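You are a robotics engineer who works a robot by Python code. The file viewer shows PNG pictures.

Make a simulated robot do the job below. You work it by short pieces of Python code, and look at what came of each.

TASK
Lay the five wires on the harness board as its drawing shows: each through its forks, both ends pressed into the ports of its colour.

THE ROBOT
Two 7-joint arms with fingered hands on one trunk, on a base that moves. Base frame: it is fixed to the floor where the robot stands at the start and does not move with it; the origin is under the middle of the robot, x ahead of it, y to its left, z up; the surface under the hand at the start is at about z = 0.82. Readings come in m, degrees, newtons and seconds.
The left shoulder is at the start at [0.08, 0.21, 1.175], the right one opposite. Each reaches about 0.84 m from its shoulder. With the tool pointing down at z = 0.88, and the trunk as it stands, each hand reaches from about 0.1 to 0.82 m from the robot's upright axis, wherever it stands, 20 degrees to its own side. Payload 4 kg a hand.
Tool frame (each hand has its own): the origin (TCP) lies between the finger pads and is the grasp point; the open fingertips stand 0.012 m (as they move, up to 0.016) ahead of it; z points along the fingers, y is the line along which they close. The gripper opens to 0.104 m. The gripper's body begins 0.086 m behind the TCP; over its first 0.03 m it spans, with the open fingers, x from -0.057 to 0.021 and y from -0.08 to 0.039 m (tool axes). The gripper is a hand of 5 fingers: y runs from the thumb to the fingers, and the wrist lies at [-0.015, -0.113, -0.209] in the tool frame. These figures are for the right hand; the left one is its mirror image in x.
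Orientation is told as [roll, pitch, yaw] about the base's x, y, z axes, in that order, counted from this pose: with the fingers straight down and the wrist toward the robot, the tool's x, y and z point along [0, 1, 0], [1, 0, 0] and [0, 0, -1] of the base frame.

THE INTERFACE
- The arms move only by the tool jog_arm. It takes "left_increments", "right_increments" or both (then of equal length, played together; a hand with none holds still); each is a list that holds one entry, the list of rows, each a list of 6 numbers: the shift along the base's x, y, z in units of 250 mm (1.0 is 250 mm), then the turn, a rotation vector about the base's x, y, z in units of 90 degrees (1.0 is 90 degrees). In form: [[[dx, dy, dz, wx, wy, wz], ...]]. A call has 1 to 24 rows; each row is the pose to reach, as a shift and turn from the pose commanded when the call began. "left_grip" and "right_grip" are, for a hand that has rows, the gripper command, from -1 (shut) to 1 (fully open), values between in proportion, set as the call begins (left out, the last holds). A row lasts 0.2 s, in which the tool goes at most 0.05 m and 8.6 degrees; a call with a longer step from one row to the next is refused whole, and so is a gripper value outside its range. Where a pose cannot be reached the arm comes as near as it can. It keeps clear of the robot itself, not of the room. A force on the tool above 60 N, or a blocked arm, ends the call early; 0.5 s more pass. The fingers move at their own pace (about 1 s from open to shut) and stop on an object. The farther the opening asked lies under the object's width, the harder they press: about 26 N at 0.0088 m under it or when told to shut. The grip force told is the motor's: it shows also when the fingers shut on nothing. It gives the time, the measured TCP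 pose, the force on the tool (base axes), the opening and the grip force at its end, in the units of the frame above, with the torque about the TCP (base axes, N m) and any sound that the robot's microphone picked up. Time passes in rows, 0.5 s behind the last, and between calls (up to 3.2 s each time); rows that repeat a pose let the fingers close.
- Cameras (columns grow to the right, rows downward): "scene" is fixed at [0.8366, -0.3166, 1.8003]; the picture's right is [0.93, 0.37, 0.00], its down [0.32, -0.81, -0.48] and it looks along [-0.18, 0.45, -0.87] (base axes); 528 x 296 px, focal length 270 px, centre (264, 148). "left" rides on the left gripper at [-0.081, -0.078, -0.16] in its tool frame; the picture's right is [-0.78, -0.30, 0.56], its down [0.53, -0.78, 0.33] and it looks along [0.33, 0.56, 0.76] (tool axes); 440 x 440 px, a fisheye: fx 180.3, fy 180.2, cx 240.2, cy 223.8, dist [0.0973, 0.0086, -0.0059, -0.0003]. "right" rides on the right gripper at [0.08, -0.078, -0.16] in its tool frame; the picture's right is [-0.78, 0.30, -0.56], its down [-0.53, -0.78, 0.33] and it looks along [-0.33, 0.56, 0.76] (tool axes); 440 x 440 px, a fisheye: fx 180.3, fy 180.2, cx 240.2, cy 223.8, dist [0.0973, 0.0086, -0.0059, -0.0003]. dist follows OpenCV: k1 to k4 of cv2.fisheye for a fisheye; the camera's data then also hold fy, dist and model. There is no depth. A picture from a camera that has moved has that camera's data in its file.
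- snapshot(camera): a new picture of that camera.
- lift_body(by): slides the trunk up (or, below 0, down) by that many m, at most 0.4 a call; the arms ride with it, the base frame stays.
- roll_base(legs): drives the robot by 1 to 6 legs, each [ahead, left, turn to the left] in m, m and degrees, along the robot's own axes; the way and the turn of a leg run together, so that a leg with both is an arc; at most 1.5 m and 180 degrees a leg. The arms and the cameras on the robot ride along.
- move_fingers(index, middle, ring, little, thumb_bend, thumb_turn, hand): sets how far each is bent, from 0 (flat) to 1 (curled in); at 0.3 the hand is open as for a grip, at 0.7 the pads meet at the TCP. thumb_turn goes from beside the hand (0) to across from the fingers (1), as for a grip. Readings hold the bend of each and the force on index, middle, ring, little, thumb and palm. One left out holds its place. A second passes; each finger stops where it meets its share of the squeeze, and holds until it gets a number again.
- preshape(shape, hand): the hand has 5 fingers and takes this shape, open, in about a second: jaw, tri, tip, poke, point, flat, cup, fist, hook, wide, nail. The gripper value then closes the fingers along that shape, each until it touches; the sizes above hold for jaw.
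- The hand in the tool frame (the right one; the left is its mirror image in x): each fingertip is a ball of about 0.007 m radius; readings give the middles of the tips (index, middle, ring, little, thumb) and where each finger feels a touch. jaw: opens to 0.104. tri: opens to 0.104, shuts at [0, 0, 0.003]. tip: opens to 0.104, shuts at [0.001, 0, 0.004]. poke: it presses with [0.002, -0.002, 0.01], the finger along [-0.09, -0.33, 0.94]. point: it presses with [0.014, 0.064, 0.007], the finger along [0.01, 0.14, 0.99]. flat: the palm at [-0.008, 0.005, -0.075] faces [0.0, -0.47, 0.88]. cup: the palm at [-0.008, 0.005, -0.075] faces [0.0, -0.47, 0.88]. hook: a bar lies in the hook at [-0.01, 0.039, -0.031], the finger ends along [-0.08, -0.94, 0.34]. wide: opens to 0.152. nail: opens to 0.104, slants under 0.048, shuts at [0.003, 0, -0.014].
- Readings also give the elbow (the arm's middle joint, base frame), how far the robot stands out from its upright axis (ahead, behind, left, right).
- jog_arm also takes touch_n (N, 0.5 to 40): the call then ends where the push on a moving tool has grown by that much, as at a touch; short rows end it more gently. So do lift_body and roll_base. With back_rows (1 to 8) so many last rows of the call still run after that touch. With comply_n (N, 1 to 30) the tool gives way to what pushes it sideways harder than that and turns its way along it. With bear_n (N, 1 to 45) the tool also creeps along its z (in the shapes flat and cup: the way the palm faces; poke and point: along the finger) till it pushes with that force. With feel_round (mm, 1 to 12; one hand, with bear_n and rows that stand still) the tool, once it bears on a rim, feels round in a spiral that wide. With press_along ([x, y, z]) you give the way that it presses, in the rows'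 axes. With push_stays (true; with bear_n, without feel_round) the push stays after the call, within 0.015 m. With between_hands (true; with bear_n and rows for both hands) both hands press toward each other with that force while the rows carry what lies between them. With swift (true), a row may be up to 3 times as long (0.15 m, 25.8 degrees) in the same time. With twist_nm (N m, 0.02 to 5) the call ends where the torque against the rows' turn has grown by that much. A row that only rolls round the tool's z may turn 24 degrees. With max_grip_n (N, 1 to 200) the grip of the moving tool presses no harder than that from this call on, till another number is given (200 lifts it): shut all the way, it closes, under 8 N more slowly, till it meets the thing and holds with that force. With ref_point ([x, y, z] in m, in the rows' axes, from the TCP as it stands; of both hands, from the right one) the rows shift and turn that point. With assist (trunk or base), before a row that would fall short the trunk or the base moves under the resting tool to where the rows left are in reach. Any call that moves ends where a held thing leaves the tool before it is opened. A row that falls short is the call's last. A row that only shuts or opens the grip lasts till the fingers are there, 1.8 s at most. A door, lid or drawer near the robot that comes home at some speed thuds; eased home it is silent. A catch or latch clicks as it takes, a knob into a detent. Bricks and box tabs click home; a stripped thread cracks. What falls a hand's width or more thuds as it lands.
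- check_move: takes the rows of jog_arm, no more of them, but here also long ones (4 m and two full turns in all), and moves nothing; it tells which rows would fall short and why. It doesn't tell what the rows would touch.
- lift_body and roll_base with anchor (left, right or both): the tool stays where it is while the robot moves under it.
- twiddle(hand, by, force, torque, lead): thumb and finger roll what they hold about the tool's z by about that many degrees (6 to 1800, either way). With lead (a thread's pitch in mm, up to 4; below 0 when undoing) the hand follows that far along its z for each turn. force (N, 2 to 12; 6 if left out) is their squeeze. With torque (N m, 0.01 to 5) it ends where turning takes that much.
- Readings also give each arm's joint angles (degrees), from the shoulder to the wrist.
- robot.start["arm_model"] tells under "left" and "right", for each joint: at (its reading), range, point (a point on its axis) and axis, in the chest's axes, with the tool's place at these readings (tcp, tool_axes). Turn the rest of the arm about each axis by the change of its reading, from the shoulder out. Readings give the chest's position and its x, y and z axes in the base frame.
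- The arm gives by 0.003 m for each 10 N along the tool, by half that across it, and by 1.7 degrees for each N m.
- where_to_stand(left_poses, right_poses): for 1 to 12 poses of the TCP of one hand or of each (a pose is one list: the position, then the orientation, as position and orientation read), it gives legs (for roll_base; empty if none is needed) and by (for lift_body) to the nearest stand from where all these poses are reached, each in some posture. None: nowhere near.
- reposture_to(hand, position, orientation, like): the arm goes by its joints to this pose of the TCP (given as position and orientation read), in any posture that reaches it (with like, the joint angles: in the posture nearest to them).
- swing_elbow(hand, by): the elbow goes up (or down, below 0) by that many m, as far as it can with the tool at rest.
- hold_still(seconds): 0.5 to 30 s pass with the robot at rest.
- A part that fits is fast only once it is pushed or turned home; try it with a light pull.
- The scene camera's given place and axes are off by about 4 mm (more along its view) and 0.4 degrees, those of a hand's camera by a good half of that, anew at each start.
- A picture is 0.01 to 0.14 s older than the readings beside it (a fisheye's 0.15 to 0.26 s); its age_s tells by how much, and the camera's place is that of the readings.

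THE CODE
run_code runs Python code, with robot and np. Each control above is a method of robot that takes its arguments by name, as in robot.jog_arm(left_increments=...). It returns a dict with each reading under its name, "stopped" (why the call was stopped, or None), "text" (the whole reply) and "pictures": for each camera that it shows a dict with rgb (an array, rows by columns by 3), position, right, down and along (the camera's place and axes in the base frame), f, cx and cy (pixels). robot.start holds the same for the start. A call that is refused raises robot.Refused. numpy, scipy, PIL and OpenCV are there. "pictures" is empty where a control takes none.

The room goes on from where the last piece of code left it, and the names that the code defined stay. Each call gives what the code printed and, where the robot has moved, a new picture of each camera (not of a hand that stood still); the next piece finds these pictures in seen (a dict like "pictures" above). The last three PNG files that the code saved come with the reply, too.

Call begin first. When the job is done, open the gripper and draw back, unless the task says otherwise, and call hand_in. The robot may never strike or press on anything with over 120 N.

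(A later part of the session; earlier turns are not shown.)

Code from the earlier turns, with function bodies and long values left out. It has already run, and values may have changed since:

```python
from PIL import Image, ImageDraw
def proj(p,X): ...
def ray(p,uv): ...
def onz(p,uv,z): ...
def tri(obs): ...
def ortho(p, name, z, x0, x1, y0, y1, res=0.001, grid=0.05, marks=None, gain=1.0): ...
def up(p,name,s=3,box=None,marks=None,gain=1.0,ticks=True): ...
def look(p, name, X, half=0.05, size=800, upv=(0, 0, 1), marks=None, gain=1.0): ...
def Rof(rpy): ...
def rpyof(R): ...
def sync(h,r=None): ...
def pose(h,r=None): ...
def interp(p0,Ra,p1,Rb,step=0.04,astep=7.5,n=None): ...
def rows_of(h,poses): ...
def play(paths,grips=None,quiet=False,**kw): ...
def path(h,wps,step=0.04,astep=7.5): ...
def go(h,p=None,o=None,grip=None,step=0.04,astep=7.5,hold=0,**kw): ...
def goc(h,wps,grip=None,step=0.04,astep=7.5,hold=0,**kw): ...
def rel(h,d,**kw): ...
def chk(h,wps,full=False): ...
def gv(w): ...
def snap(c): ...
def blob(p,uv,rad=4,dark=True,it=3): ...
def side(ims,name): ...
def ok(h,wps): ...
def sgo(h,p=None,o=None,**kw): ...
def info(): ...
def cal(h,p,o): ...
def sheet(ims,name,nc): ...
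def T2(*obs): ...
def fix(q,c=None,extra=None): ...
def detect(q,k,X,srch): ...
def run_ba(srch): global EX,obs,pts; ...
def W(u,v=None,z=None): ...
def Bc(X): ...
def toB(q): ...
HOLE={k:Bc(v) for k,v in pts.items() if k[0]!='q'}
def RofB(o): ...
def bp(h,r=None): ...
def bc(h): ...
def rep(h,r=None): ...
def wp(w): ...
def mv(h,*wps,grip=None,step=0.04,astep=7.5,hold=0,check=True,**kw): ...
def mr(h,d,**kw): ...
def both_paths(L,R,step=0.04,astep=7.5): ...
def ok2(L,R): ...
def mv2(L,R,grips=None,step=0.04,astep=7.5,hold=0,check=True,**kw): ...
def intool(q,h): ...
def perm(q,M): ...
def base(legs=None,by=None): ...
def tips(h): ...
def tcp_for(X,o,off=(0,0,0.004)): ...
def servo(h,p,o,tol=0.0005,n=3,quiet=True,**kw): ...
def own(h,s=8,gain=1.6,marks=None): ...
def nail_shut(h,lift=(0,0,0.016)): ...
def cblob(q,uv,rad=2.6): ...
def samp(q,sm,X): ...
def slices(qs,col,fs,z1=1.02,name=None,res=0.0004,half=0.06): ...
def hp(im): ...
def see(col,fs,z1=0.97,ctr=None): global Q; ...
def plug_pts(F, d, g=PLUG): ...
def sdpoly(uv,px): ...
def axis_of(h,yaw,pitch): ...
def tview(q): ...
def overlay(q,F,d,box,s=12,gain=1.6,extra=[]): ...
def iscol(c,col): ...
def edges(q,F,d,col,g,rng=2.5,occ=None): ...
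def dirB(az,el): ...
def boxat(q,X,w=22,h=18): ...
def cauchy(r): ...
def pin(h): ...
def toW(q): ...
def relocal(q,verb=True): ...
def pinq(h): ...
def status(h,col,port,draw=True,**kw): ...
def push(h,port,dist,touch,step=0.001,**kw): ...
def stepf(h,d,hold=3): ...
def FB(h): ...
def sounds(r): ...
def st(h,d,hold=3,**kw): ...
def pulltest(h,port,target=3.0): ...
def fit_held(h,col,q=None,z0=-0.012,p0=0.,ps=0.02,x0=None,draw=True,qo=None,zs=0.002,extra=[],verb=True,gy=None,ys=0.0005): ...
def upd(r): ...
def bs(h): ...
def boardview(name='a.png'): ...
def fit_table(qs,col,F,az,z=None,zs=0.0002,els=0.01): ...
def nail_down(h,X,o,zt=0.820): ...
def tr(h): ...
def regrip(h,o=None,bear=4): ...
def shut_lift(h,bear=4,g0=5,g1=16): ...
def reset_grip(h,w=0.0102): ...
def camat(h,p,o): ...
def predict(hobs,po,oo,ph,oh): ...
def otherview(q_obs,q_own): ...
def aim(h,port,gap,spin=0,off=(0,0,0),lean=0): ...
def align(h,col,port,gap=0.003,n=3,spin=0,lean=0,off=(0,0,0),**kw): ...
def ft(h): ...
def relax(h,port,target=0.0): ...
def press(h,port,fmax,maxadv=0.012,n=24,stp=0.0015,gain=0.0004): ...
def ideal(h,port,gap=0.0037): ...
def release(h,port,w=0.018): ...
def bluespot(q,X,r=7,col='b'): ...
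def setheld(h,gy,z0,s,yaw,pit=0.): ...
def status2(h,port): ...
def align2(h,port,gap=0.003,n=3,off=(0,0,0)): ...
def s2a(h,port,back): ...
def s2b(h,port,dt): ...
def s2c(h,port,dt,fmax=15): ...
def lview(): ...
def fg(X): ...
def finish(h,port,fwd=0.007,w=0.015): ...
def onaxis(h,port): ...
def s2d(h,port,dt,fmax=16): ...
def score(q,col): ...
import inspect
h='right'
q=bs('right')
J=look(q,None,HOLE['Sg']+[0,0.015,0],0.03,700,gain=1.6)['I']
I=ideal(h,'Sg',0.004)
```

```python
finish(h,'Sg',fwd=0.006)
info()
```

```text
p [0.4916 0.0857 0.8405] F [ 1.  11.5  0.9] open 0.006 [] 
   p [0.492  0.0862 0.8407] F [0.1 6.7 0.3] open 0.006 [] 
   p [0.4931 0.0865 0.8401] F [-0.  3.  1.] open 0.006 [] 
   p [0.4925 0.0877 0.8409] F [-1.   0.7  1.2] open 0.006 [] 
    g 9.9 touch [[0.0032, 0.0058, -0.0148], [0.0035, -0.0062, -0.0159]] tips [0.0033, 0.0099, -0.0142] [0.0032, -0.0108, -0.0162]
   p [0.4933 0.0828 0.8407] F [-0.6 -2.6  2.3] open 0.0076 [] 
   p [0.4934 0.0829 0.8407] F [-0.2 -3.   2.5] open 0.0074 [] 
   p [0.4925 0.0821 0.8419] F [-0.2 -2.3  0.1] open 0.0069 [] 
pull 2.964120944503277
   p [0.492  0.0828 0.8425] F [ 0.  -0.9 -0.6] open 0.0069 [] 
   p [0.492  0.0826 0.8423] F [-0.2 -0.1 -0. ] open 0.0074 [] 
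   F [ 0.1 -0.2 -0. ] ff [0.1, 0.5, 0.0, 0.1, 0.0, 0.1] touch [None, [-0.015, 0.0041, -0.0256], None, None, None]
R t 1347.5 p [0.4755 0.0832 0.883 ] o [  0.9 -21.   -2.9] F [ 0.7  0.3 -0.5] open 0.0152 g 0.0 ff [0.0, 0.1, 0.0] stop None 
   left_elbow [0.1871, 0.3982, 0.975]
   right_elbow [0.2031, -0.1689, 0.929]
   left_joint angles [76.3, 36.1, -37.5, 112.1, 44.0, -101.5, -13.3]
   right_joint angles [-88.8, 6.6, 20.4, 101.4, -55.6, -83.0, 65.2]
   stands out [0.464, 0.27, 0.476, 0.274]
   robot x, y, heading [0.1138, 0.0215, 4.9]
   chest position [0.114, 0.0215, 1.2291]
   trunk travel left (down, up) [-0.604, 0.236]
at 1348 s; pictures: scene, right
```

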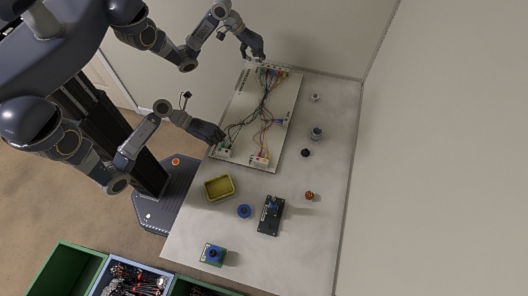

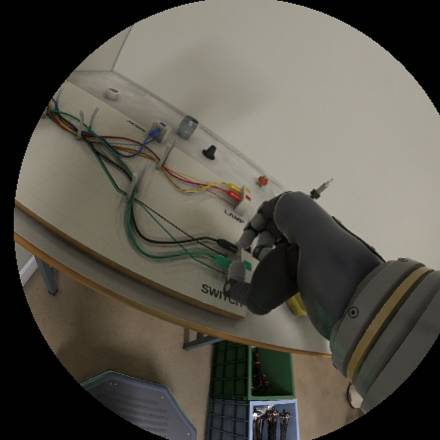

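```python
mr('right',[0,0,0.06],step=0.02)
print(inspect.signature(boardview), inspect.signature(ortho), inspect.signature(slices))
boardview('c.png')
see('green',[1,2,4])
```

```text
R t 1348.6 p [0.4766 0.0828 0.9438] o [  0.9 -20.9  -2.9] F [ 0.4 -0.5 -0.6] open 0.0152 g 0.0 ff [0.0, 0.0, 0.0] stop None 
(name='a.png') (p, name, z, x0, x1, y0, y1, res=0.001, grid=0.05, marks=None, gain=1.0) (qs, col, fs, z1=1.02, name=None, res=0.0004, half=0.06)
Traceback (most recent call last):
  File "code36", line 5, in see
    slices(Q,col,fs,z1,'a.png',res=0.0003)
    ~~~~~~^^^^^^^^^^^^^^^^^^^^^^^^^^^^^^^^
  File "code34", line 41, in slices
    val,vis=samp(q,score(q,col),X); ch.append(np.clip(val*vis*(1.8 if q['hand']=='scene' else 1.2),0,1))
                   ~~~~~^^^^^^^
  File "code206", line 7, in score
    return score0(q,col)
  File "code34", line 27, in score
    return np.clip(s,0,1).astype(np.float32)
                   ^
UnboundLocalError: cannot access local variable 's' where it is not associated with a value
at 1349 s; pictures: scene, right, c.png
```

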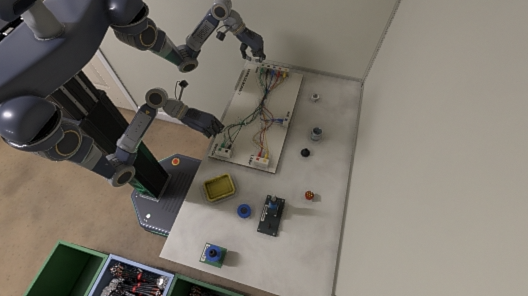

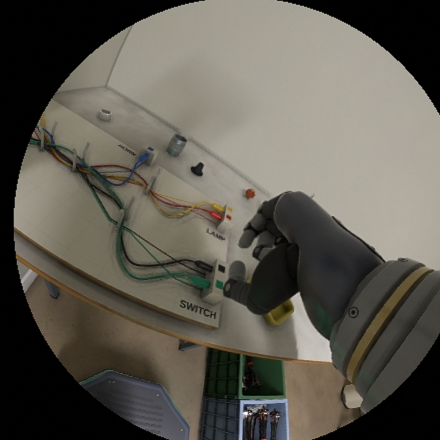

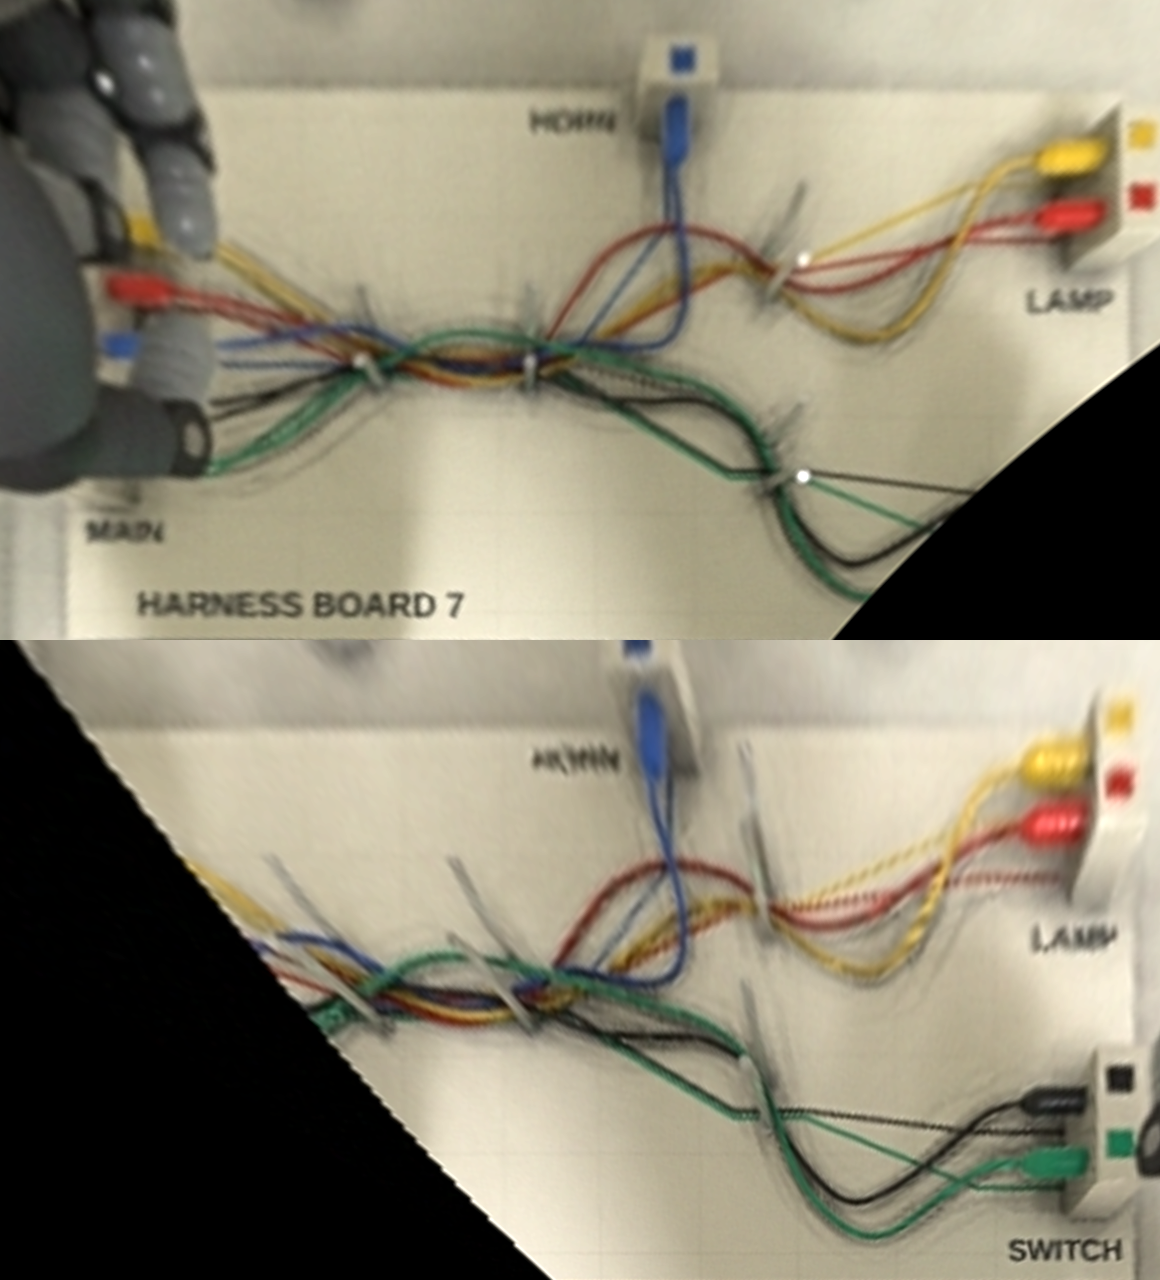

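```python
mv('left',[0.60,0.40,0.97],step=0.03)
mv('right',[0.50,0.12,0.95],step=0.03)
Q=[bs('left'),bs('right'),bs('scene')]
rows=[]
for c in 'ryb':
    ims=slices(Q,c,[1,2,3],0.91,None,res=0.0003); rows.append(ims)
for c in 'kg':
    ims=slices(Q,c,[1,2,4],0.91,None,res=0.0003); rows.append(ims)
w,hh=rows[0][0].size
J=Image.new('RGB',(w*3,hh*5))
for i,r_ in enumerate(rows):
    for j,I in enumerate(r_): J.paste(I,(j*w,i*hh))
J.save('a.png')
side([look(Q[0],None,[0.58,0.375,0.85],0.07,700,gain=1.5)['I'],look(Q[1],None,[0.58,0.375,0.85],0.07,700,gain=1.5)['I']],'b.png')
```

```text
L t 1349.7 p [0.6016 0.4008 0.9708] o [-0.1 -0.3 -0.1] F [-0.1 -0.3 -0.3] open 0.0143 g 0.0 ff [0.0, 0.1, 0.1] stop None 
R t 1350.5 p [0.5002 0.1212 0.9494] o [  0.8 -20.8  -2.8] F [ 0.  -0.6 -0.6] open 0.0152 g 0.1 ff [0.1, 0.1, 0.0] stop None
at 1350 s; pictures: scene, right, left, a.png, b.png
```

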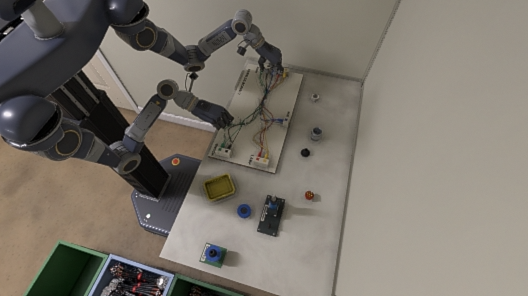

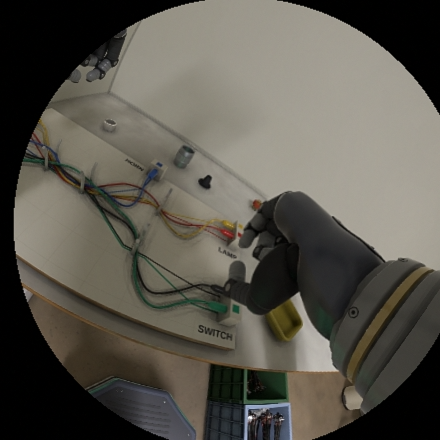

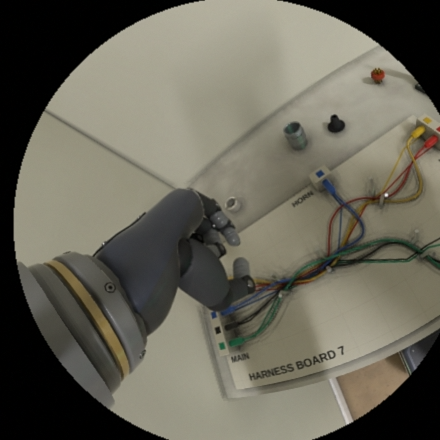

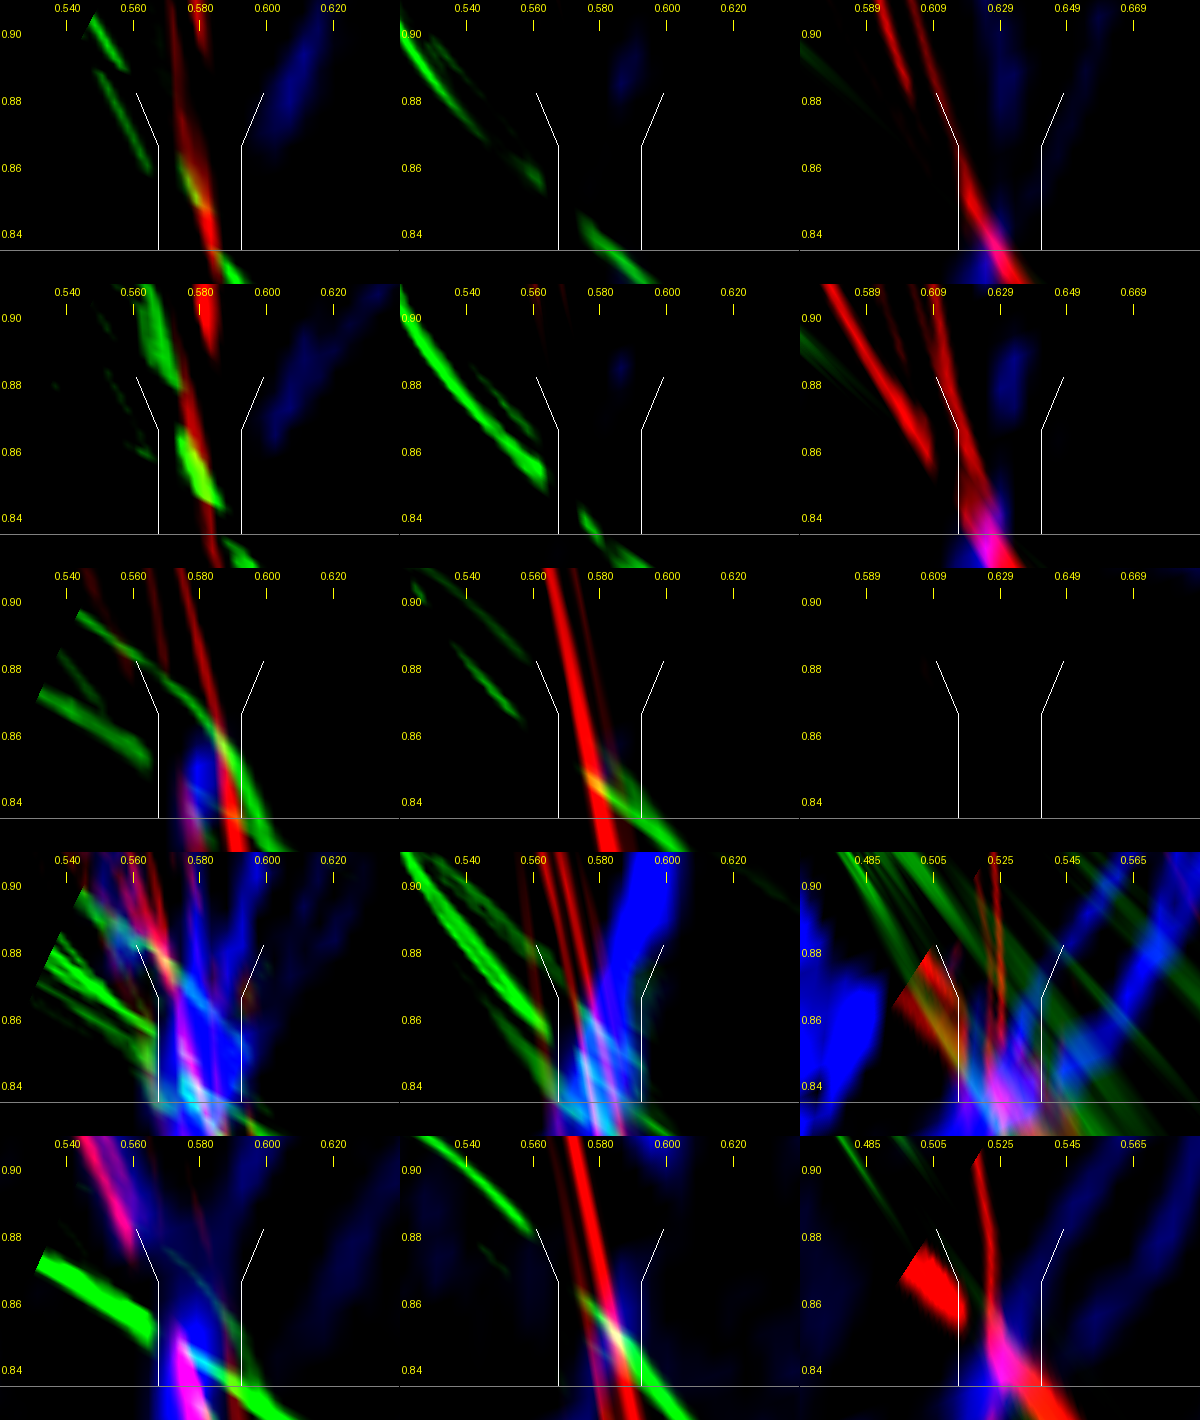

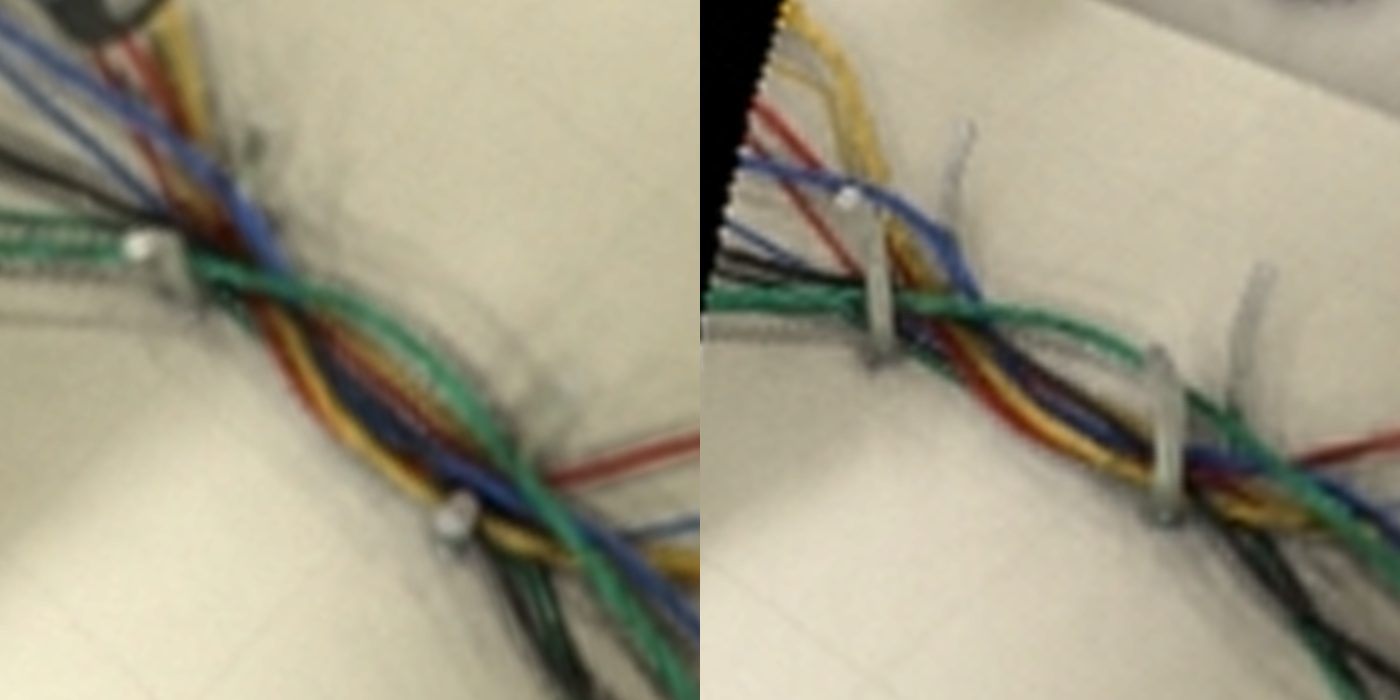

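```python
mv('left',[0.68,0.48,0.96],step=0.03)
mv('right',[0.58,0.10,0.95],step=0.03)
info()
Q2=[bs('left'),bs('right'),bs('scene')]
side([look(Q2[0],None,[0.58,0.52,0.855],0.08,750,gain=1.5)['I'],look(Q2[0],None,[0.58,0.375,0.85],0.07,750,gain=1.5)['I']],'a.png')
side([look(Q2[1],None,[0.525,0.217,0.85],0.05,750,gain=1.5)['I'],look(Q2[1],None,[0.629,0.217,0.85],0.05,750,gain=1.5)['I']],'b.png')
rows=[]
for c in 'ryb':
    ims=slices([Q2[0],Q2[1],Q[1]],c,[1,2,3],0.90,None,res=0.0003,half=0.045); rows.append(ims)
for c in 'kg':
    ims=slices([Q2[0],Q2[1],Q[1]],c,[1,2,4],0.90,None,res=0.0003,half=0.045); rows.append(ims)
w,hh=rows[0][0].size
J=Image.new('RGB',(w*5,hh*3))
for i,r_ in enumerate(rows):
    for j,I in enumerate(r_): J.paste(I,(i*w,j*hh))
J.save('c.png')
```

```text
L t 1351.8 p [0.6825 0.4803 0.9608] o [-0.1 -0.3 -0. ] F [0.1 0.6 0.4] open 0.0143 g 0.1 ff [0.1, 0.0, 0.0] stop None 
R t 1352.9 p [0.5797 0.1014 0.9496] o [  0.8 -20.8  -2.9] F [0.  0.4 0.6] open 0.0152 g 0.1 ff [0.0, 0.1, 0.1] stop None 
   left_elbow [0.2694, 0.443, 1.0368]
   right_elbow [0.221, -0.0686, 0.95]
   left_joint angles [57.6, 52.6, -37.2, 71.1, 43.1, -78.1, -17.4]
   right_joint angles [-75.2, 25.5, 26.0, 94.9, -52.6, -74.9, 43.6]
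   stands out [0.624, 0.27, 0.536, 0.29]
   robot x, y, heading [0.1138, 0.0215, 4.9]
   chest position [0.1145, 0.0226, 1.2285]
   trunk travel left (down, up) [-0.604, 0.236]
at 1353 s; pictures: scene, right, left, a.png, b.png, c.png
```

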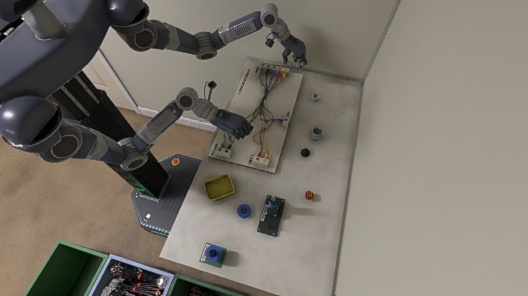

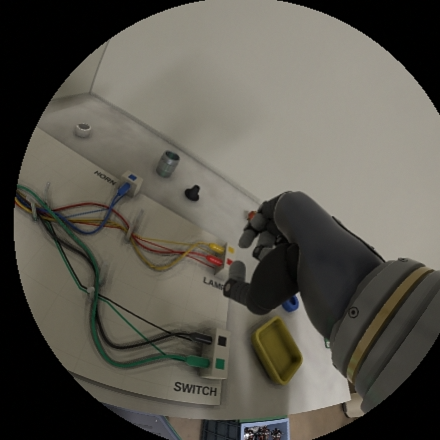

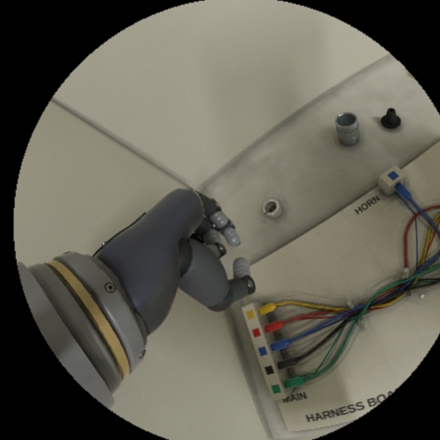

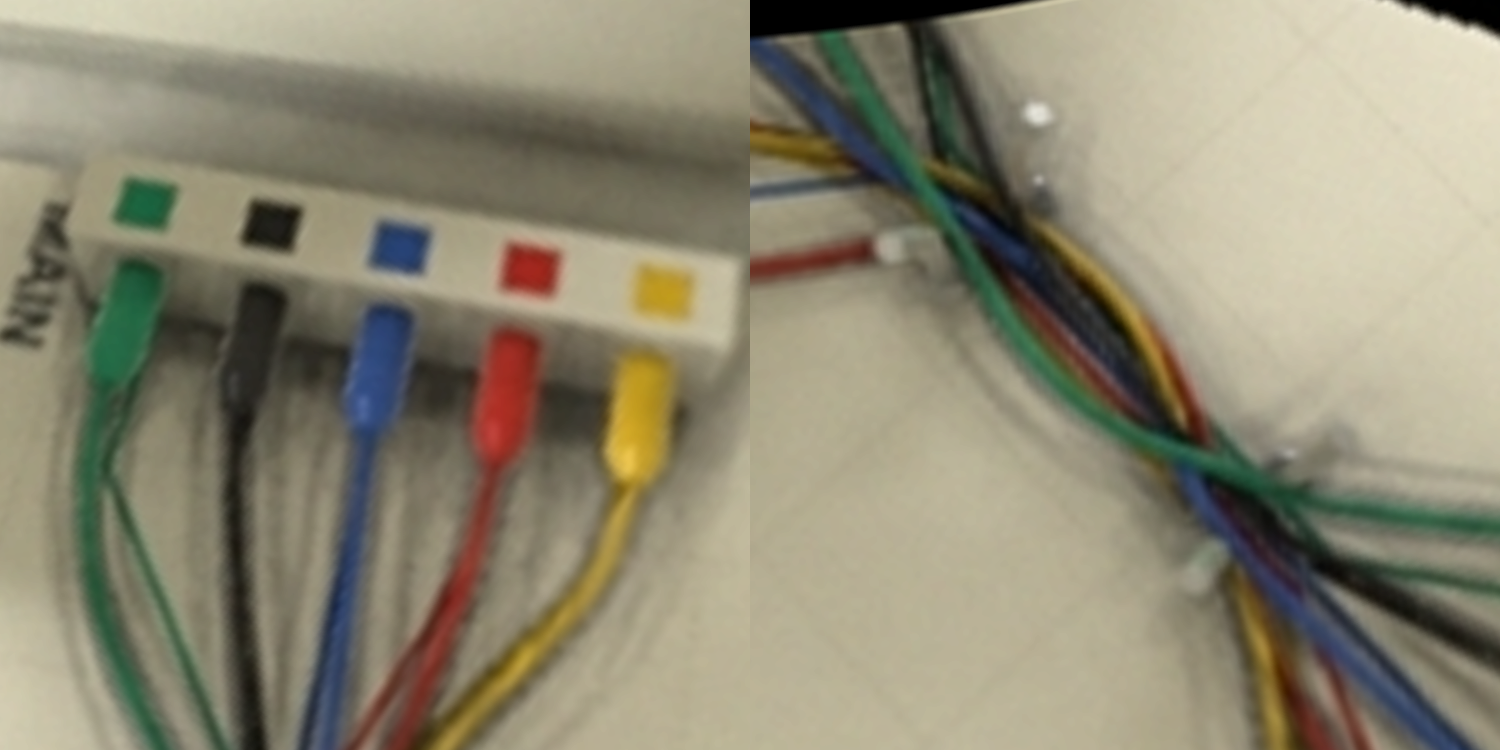

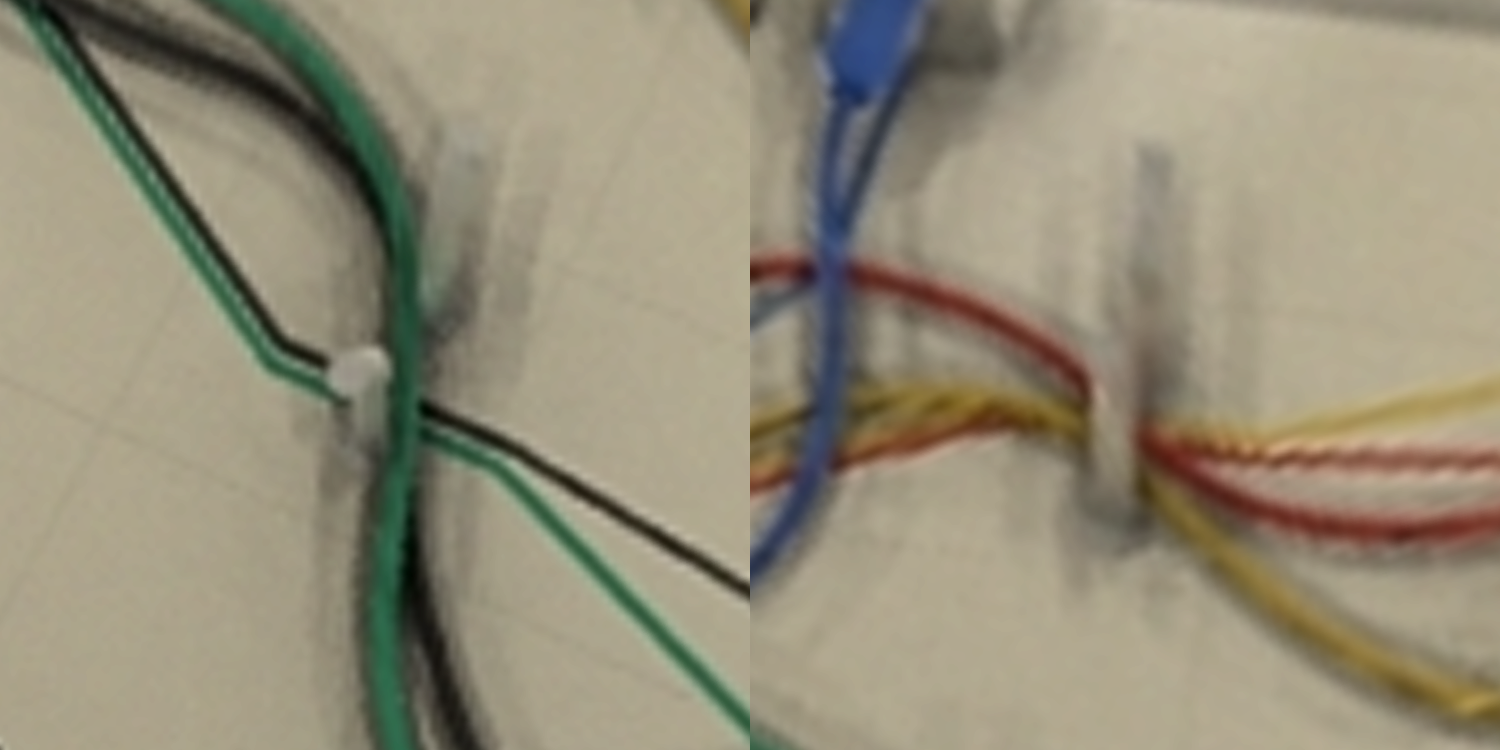

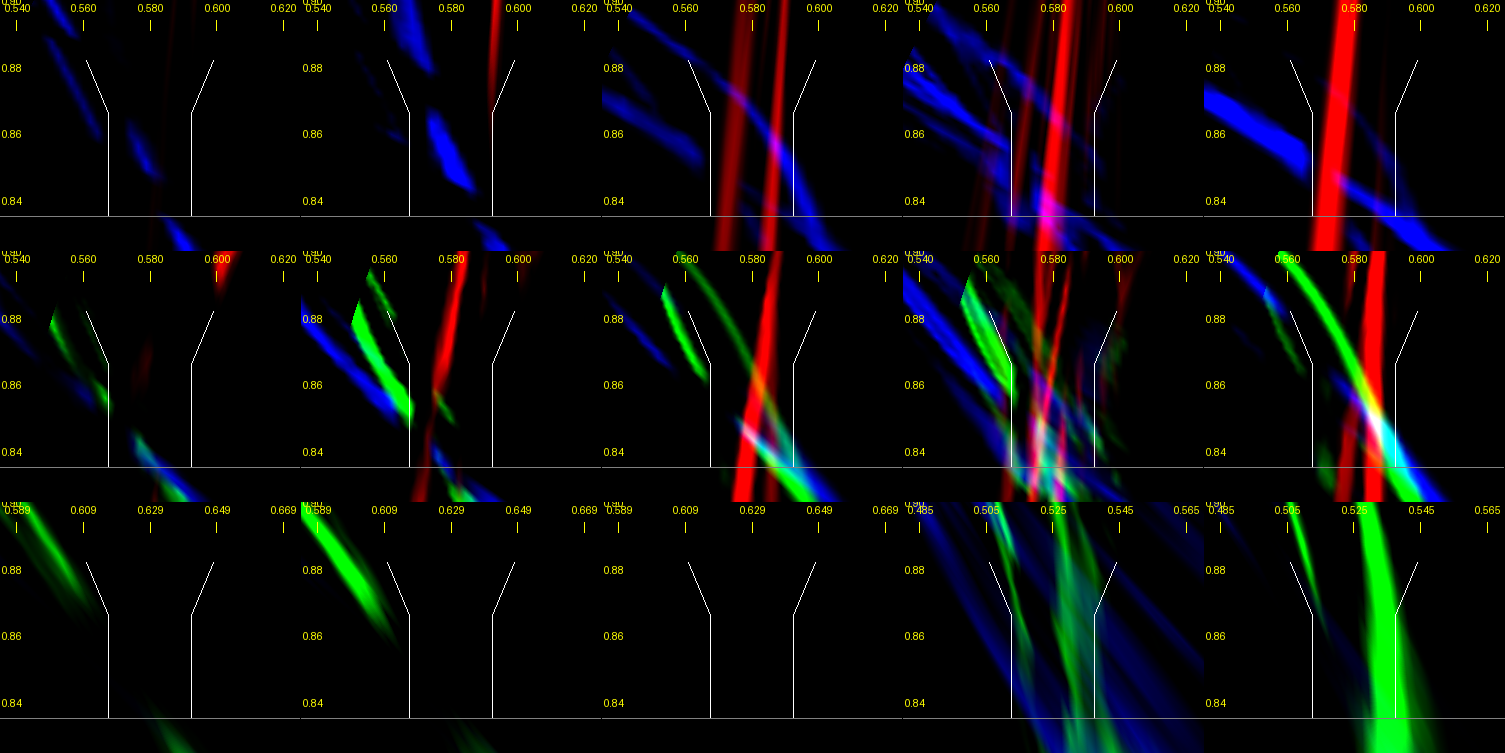

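```python
mv('right',[0.62,0.03,0.95],step=0.03)
mv('left',([0.63,0.34,0.96],[0,0,-45]),step=0.03)
info()
Q3=[bs('left'),bs('right'),bs('scene')]
side([look(Q3[0],None,[0.525,0.217,0.85],0.05,750,gain=1.5)['I'],look(Q3[1],None,[0.525,0.217,0.85],0.05,750,gain=1.5)['I']],'a.png')
side([look(Q3[0],None,[0.629,0.217,0.85],0.05,750,gain=1.5)['I'],look(Q3[1],None,[0.629,0.217,0.85],0.05,750,gain=1.5)['I']],'b.png')
ims=[]
for c,f in (('r',3),('y',3),('k',4),('g',4)):
    ims+=slices([Q3[0],Q3[1],Q2[1]],c,[f],0.90,None,res=0.0002,half=0.04)
side(ims,'c.png')
```

```text
R t 1354.0 p [0.62   0.0299 0.9498] o [  0.8 -20.8  -2.9] F [-0.4 -0.2 -0.4] open 0.0152 g 0.1 ff [0.0, 0.0, 0.0] stop None 
L t 1355.6 p [0.6313 0.3406 0.9602] o [  0.   -0.4 -45.3] F [0.5 0.7 0.1] open 0.0143 g 0.1 ff [0.1, 0.0, 0.0] stop None 
   left_elbow [0.2623, 0.4294, 1.014]
   right_elbow [0.2257, -0.0886, 0.9461]
   left_joint angles [56.7, 47.9, -41.5, 82.5, 63.1, -92.8, -45.8]
   right_joint angles [-68.3, 21.7, 32.0, 100.8, -43.2, -68.8, 32.4]
   stands out [0.575, 0.27, 0.476, 0.292]
   robot x, y, heading [0.1138, 0.0215, 4.9]
   chest position [0.1135, 0.0212, 1.2289]
   trunk travel left (down, up) [-0.604, 0.236]
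at 1356 s; pictures: scene, right, left, a.png, b.png, c.png
```

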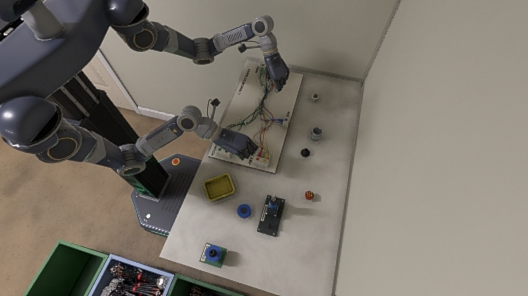

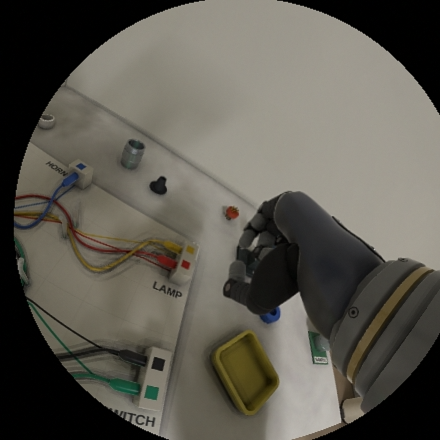

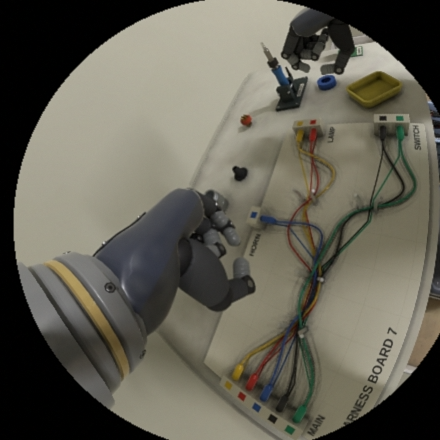

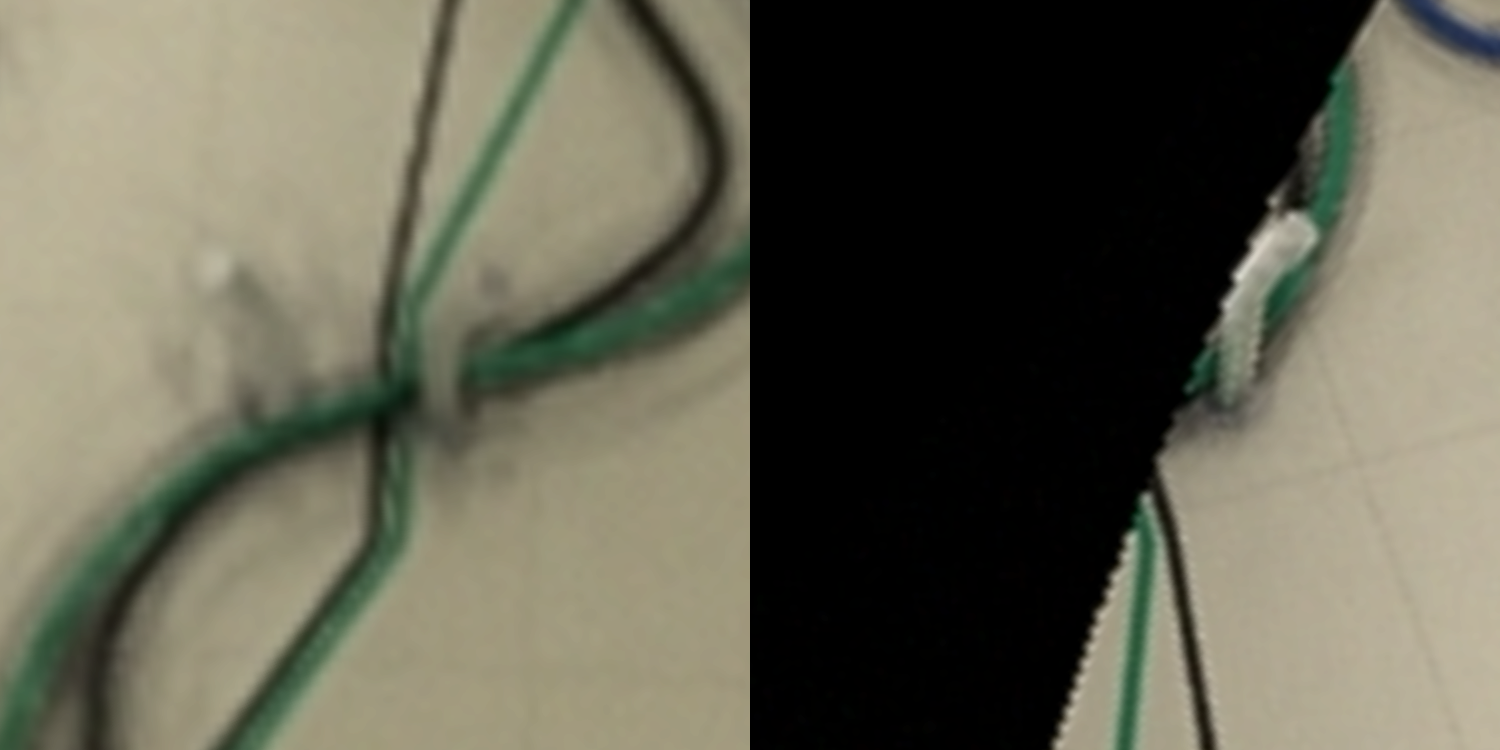

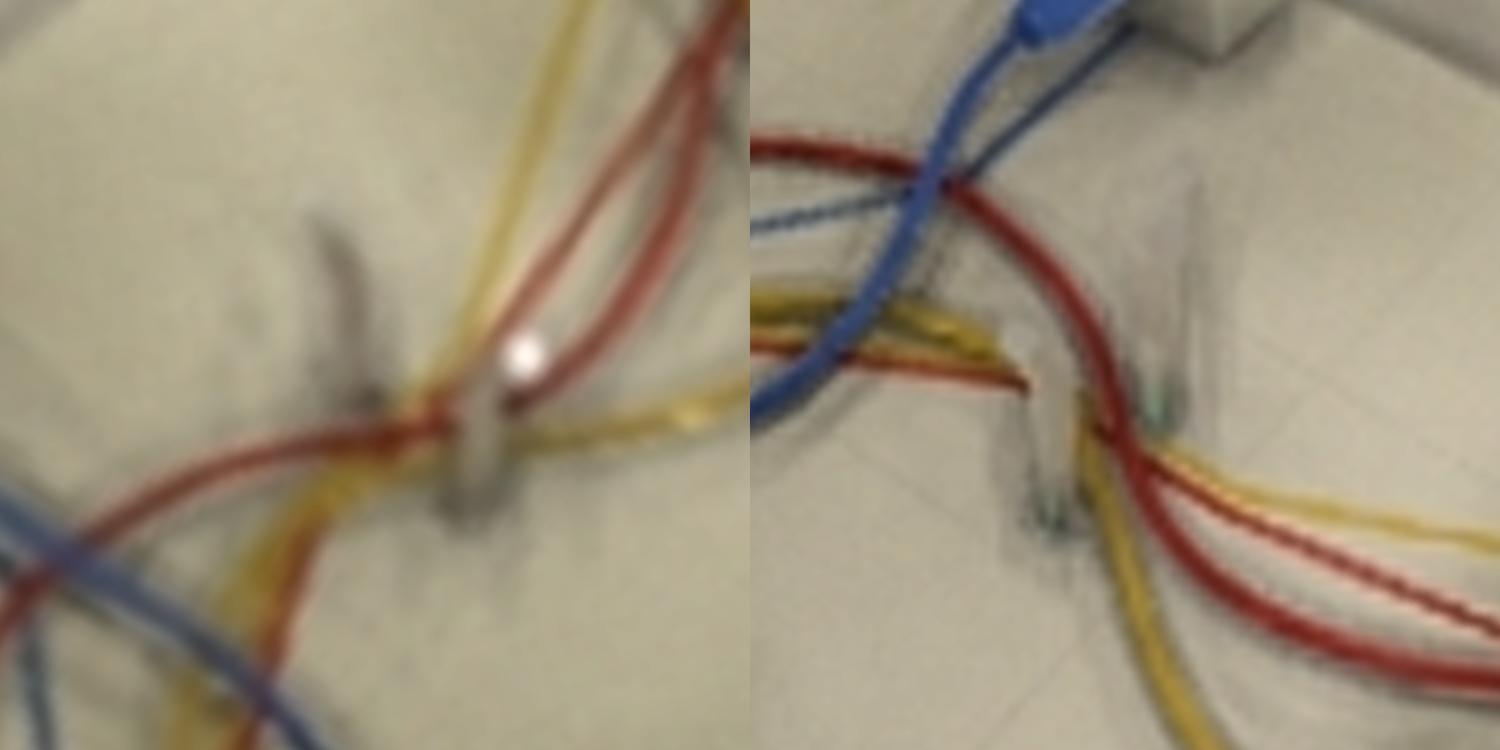

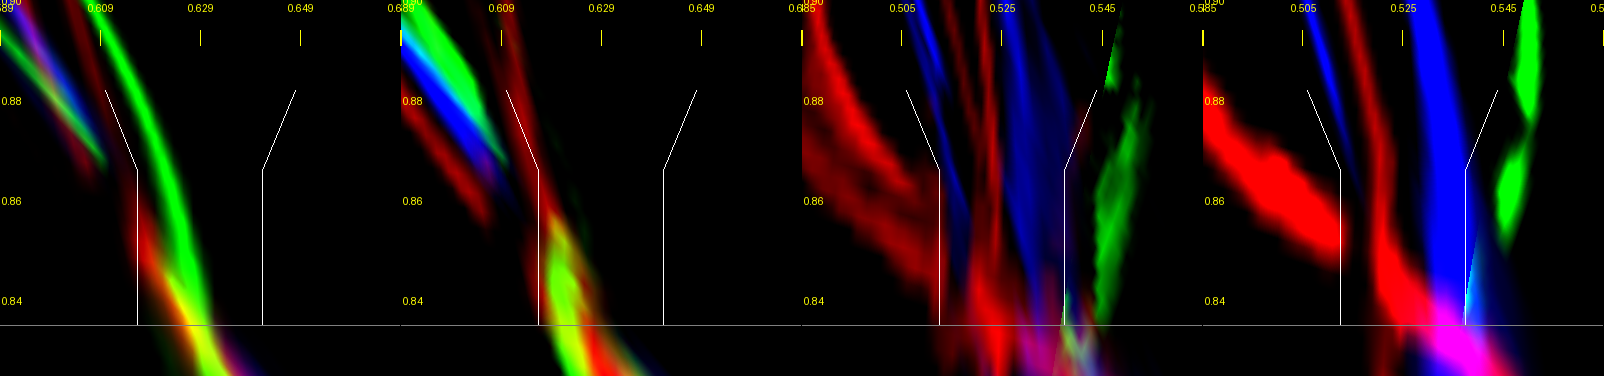

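```python
side([look(Q3[1],None,[0.501,0.08,0.855],0.04,520,gain=1.5)['I'],look(Q3[1],None,[0.657,0.08,0.855],0.04,520,gain=1.5)['I'],look(Q3[0],None,[0.685,0.2664,0.855],0.04,520,gain=1.5)['I']],'a.png')
mv('right',[0.70,0.01,0.97],step=0.03) if False else None
boardview('b.png')
```

```text
at 1356 s; pictures: a.png, b.png
```

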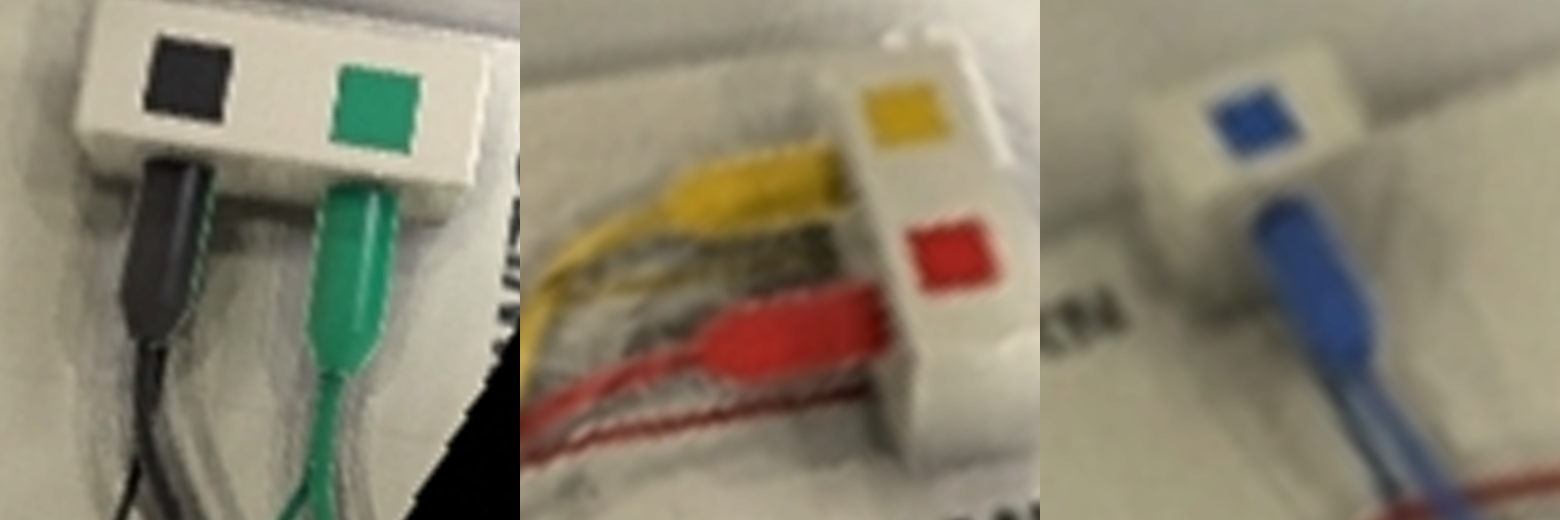

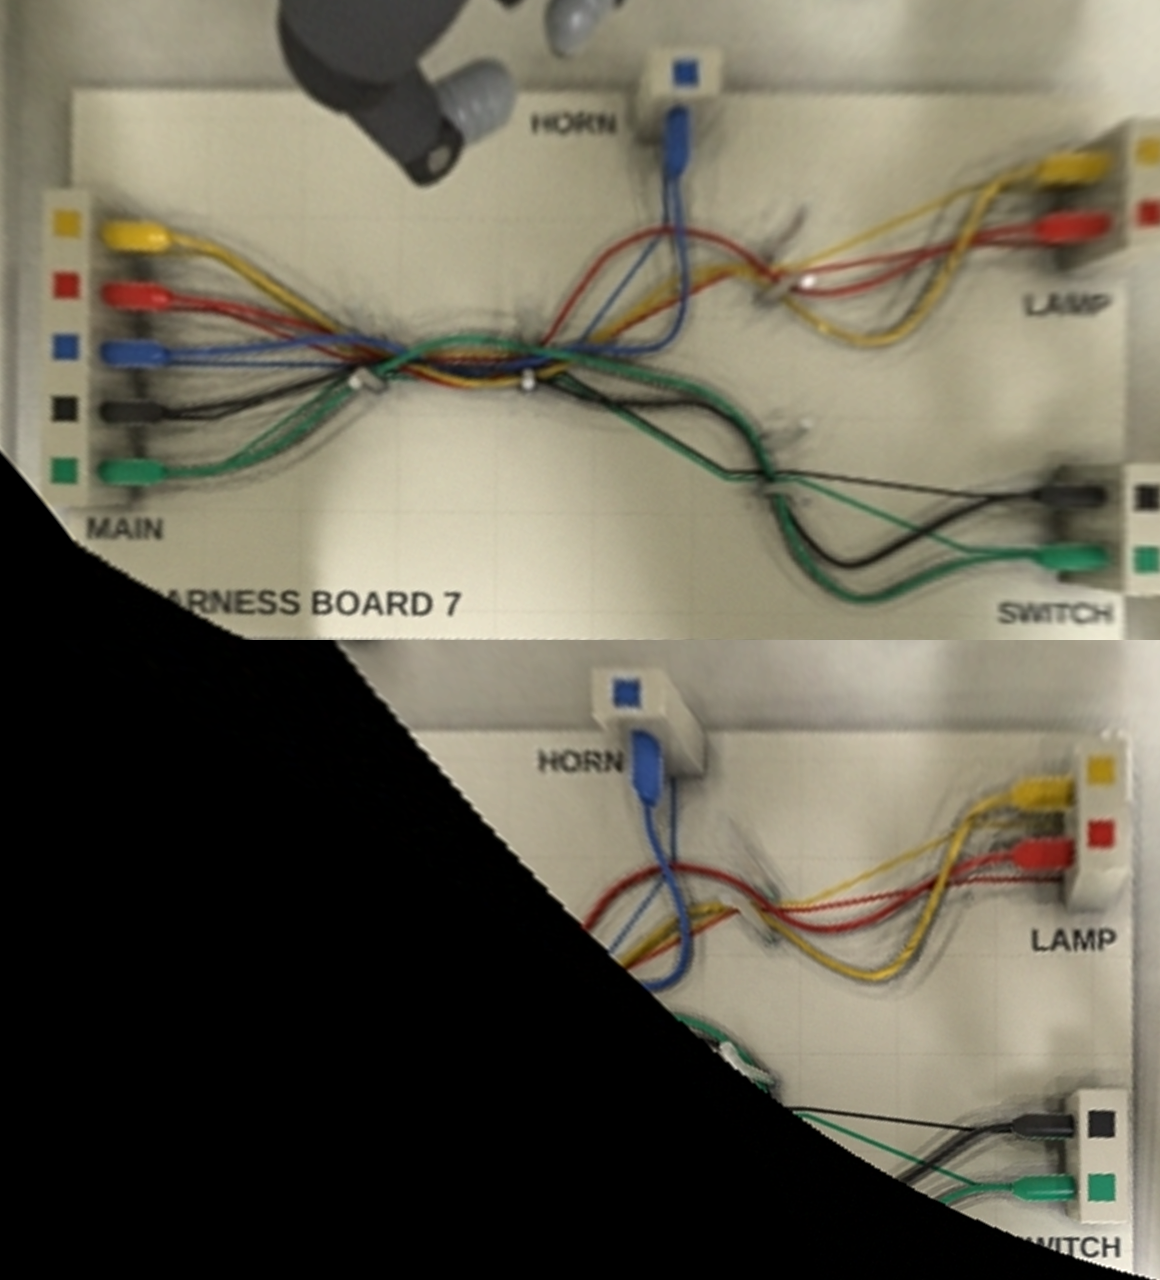

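```python
mv('right',[0.60,0.03,1.02],[0.44,-0.05,1.04],step=0.03)
mv('left',[0.62,0.34,1.03],([0.42,0.33,1.05],[0,0,0]),step=0.03)
mv('right',None,grip=1,hold=6)
mv('left',None,grip=1,hold=6)
upd(robot.hold_still(seconds=5))
info()
s0=robot.start['pictures']['scene']['rgb']; s1=robot.snapshot(camera='scene')['pictures']['scene']['rgb']
crop=lambda a: Image.fromarray(a[50:290,150:370]).resize((770,840),Image.LANCZOS)
side([crop(s0),crop(s1)],'a.png')
boardview('b.png')
```

```text
R t 1357.9 p [ 0.4404 -0.049   1.0397] o [  0.9 -21.   -3. ] F [ 0.4 -0.1 -0.1] open 0.0152 g 0.1 ff [0.0, 0.1, 0.0] stop None 
L t 1360.4 p [0.4202 0.3289 1.0496] o [ 0.  -0.3  0.2] F [ 1.1  0.4 -0.5] open 0.0143 g 0.2 ff [0.0, 0.0, 0.1] stop None 
R t 1363.3 p [ 0.44   -0.0492  1.0404] o [  0.8 -20.9  -2.9] F [-0.2  0.2  0. ] open 0.1016 g 0.1 ff [0.0, 0.0, 0.0] stop None 
L t 1369.7 p [0.422  0.3303 1.0498] o [ 0.   0.  -0.1] F [0.  0.  0.1] open 0.0923 g 0.1 ff [0.0, 0.0, 0.0] stop None 
   left_elbow [0.1299, 0.4328, 1.0037]
   right_elbow [0.2022, -0.1611, 0.9268]
   left_joint angles [93.8, 43.8, -48.4, 139.4, 63.8, -112.0, 11.2]
   right_joint angles [-84.2, 7.5, 19.6, 141.3, -55.6, -104.3, 29.6]
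   stands out [0.393, 0.27, 0.481, 0.28]
   robot x, y, heading [0.1138, 0.0215, 4.9]
   chest position [0.1122, 0.0218, 1.2291]
   trunk travel left (down, up) [-0.604, 0.236]
at 1377 s; pictures: scene, right, left, a.png, b.png
```

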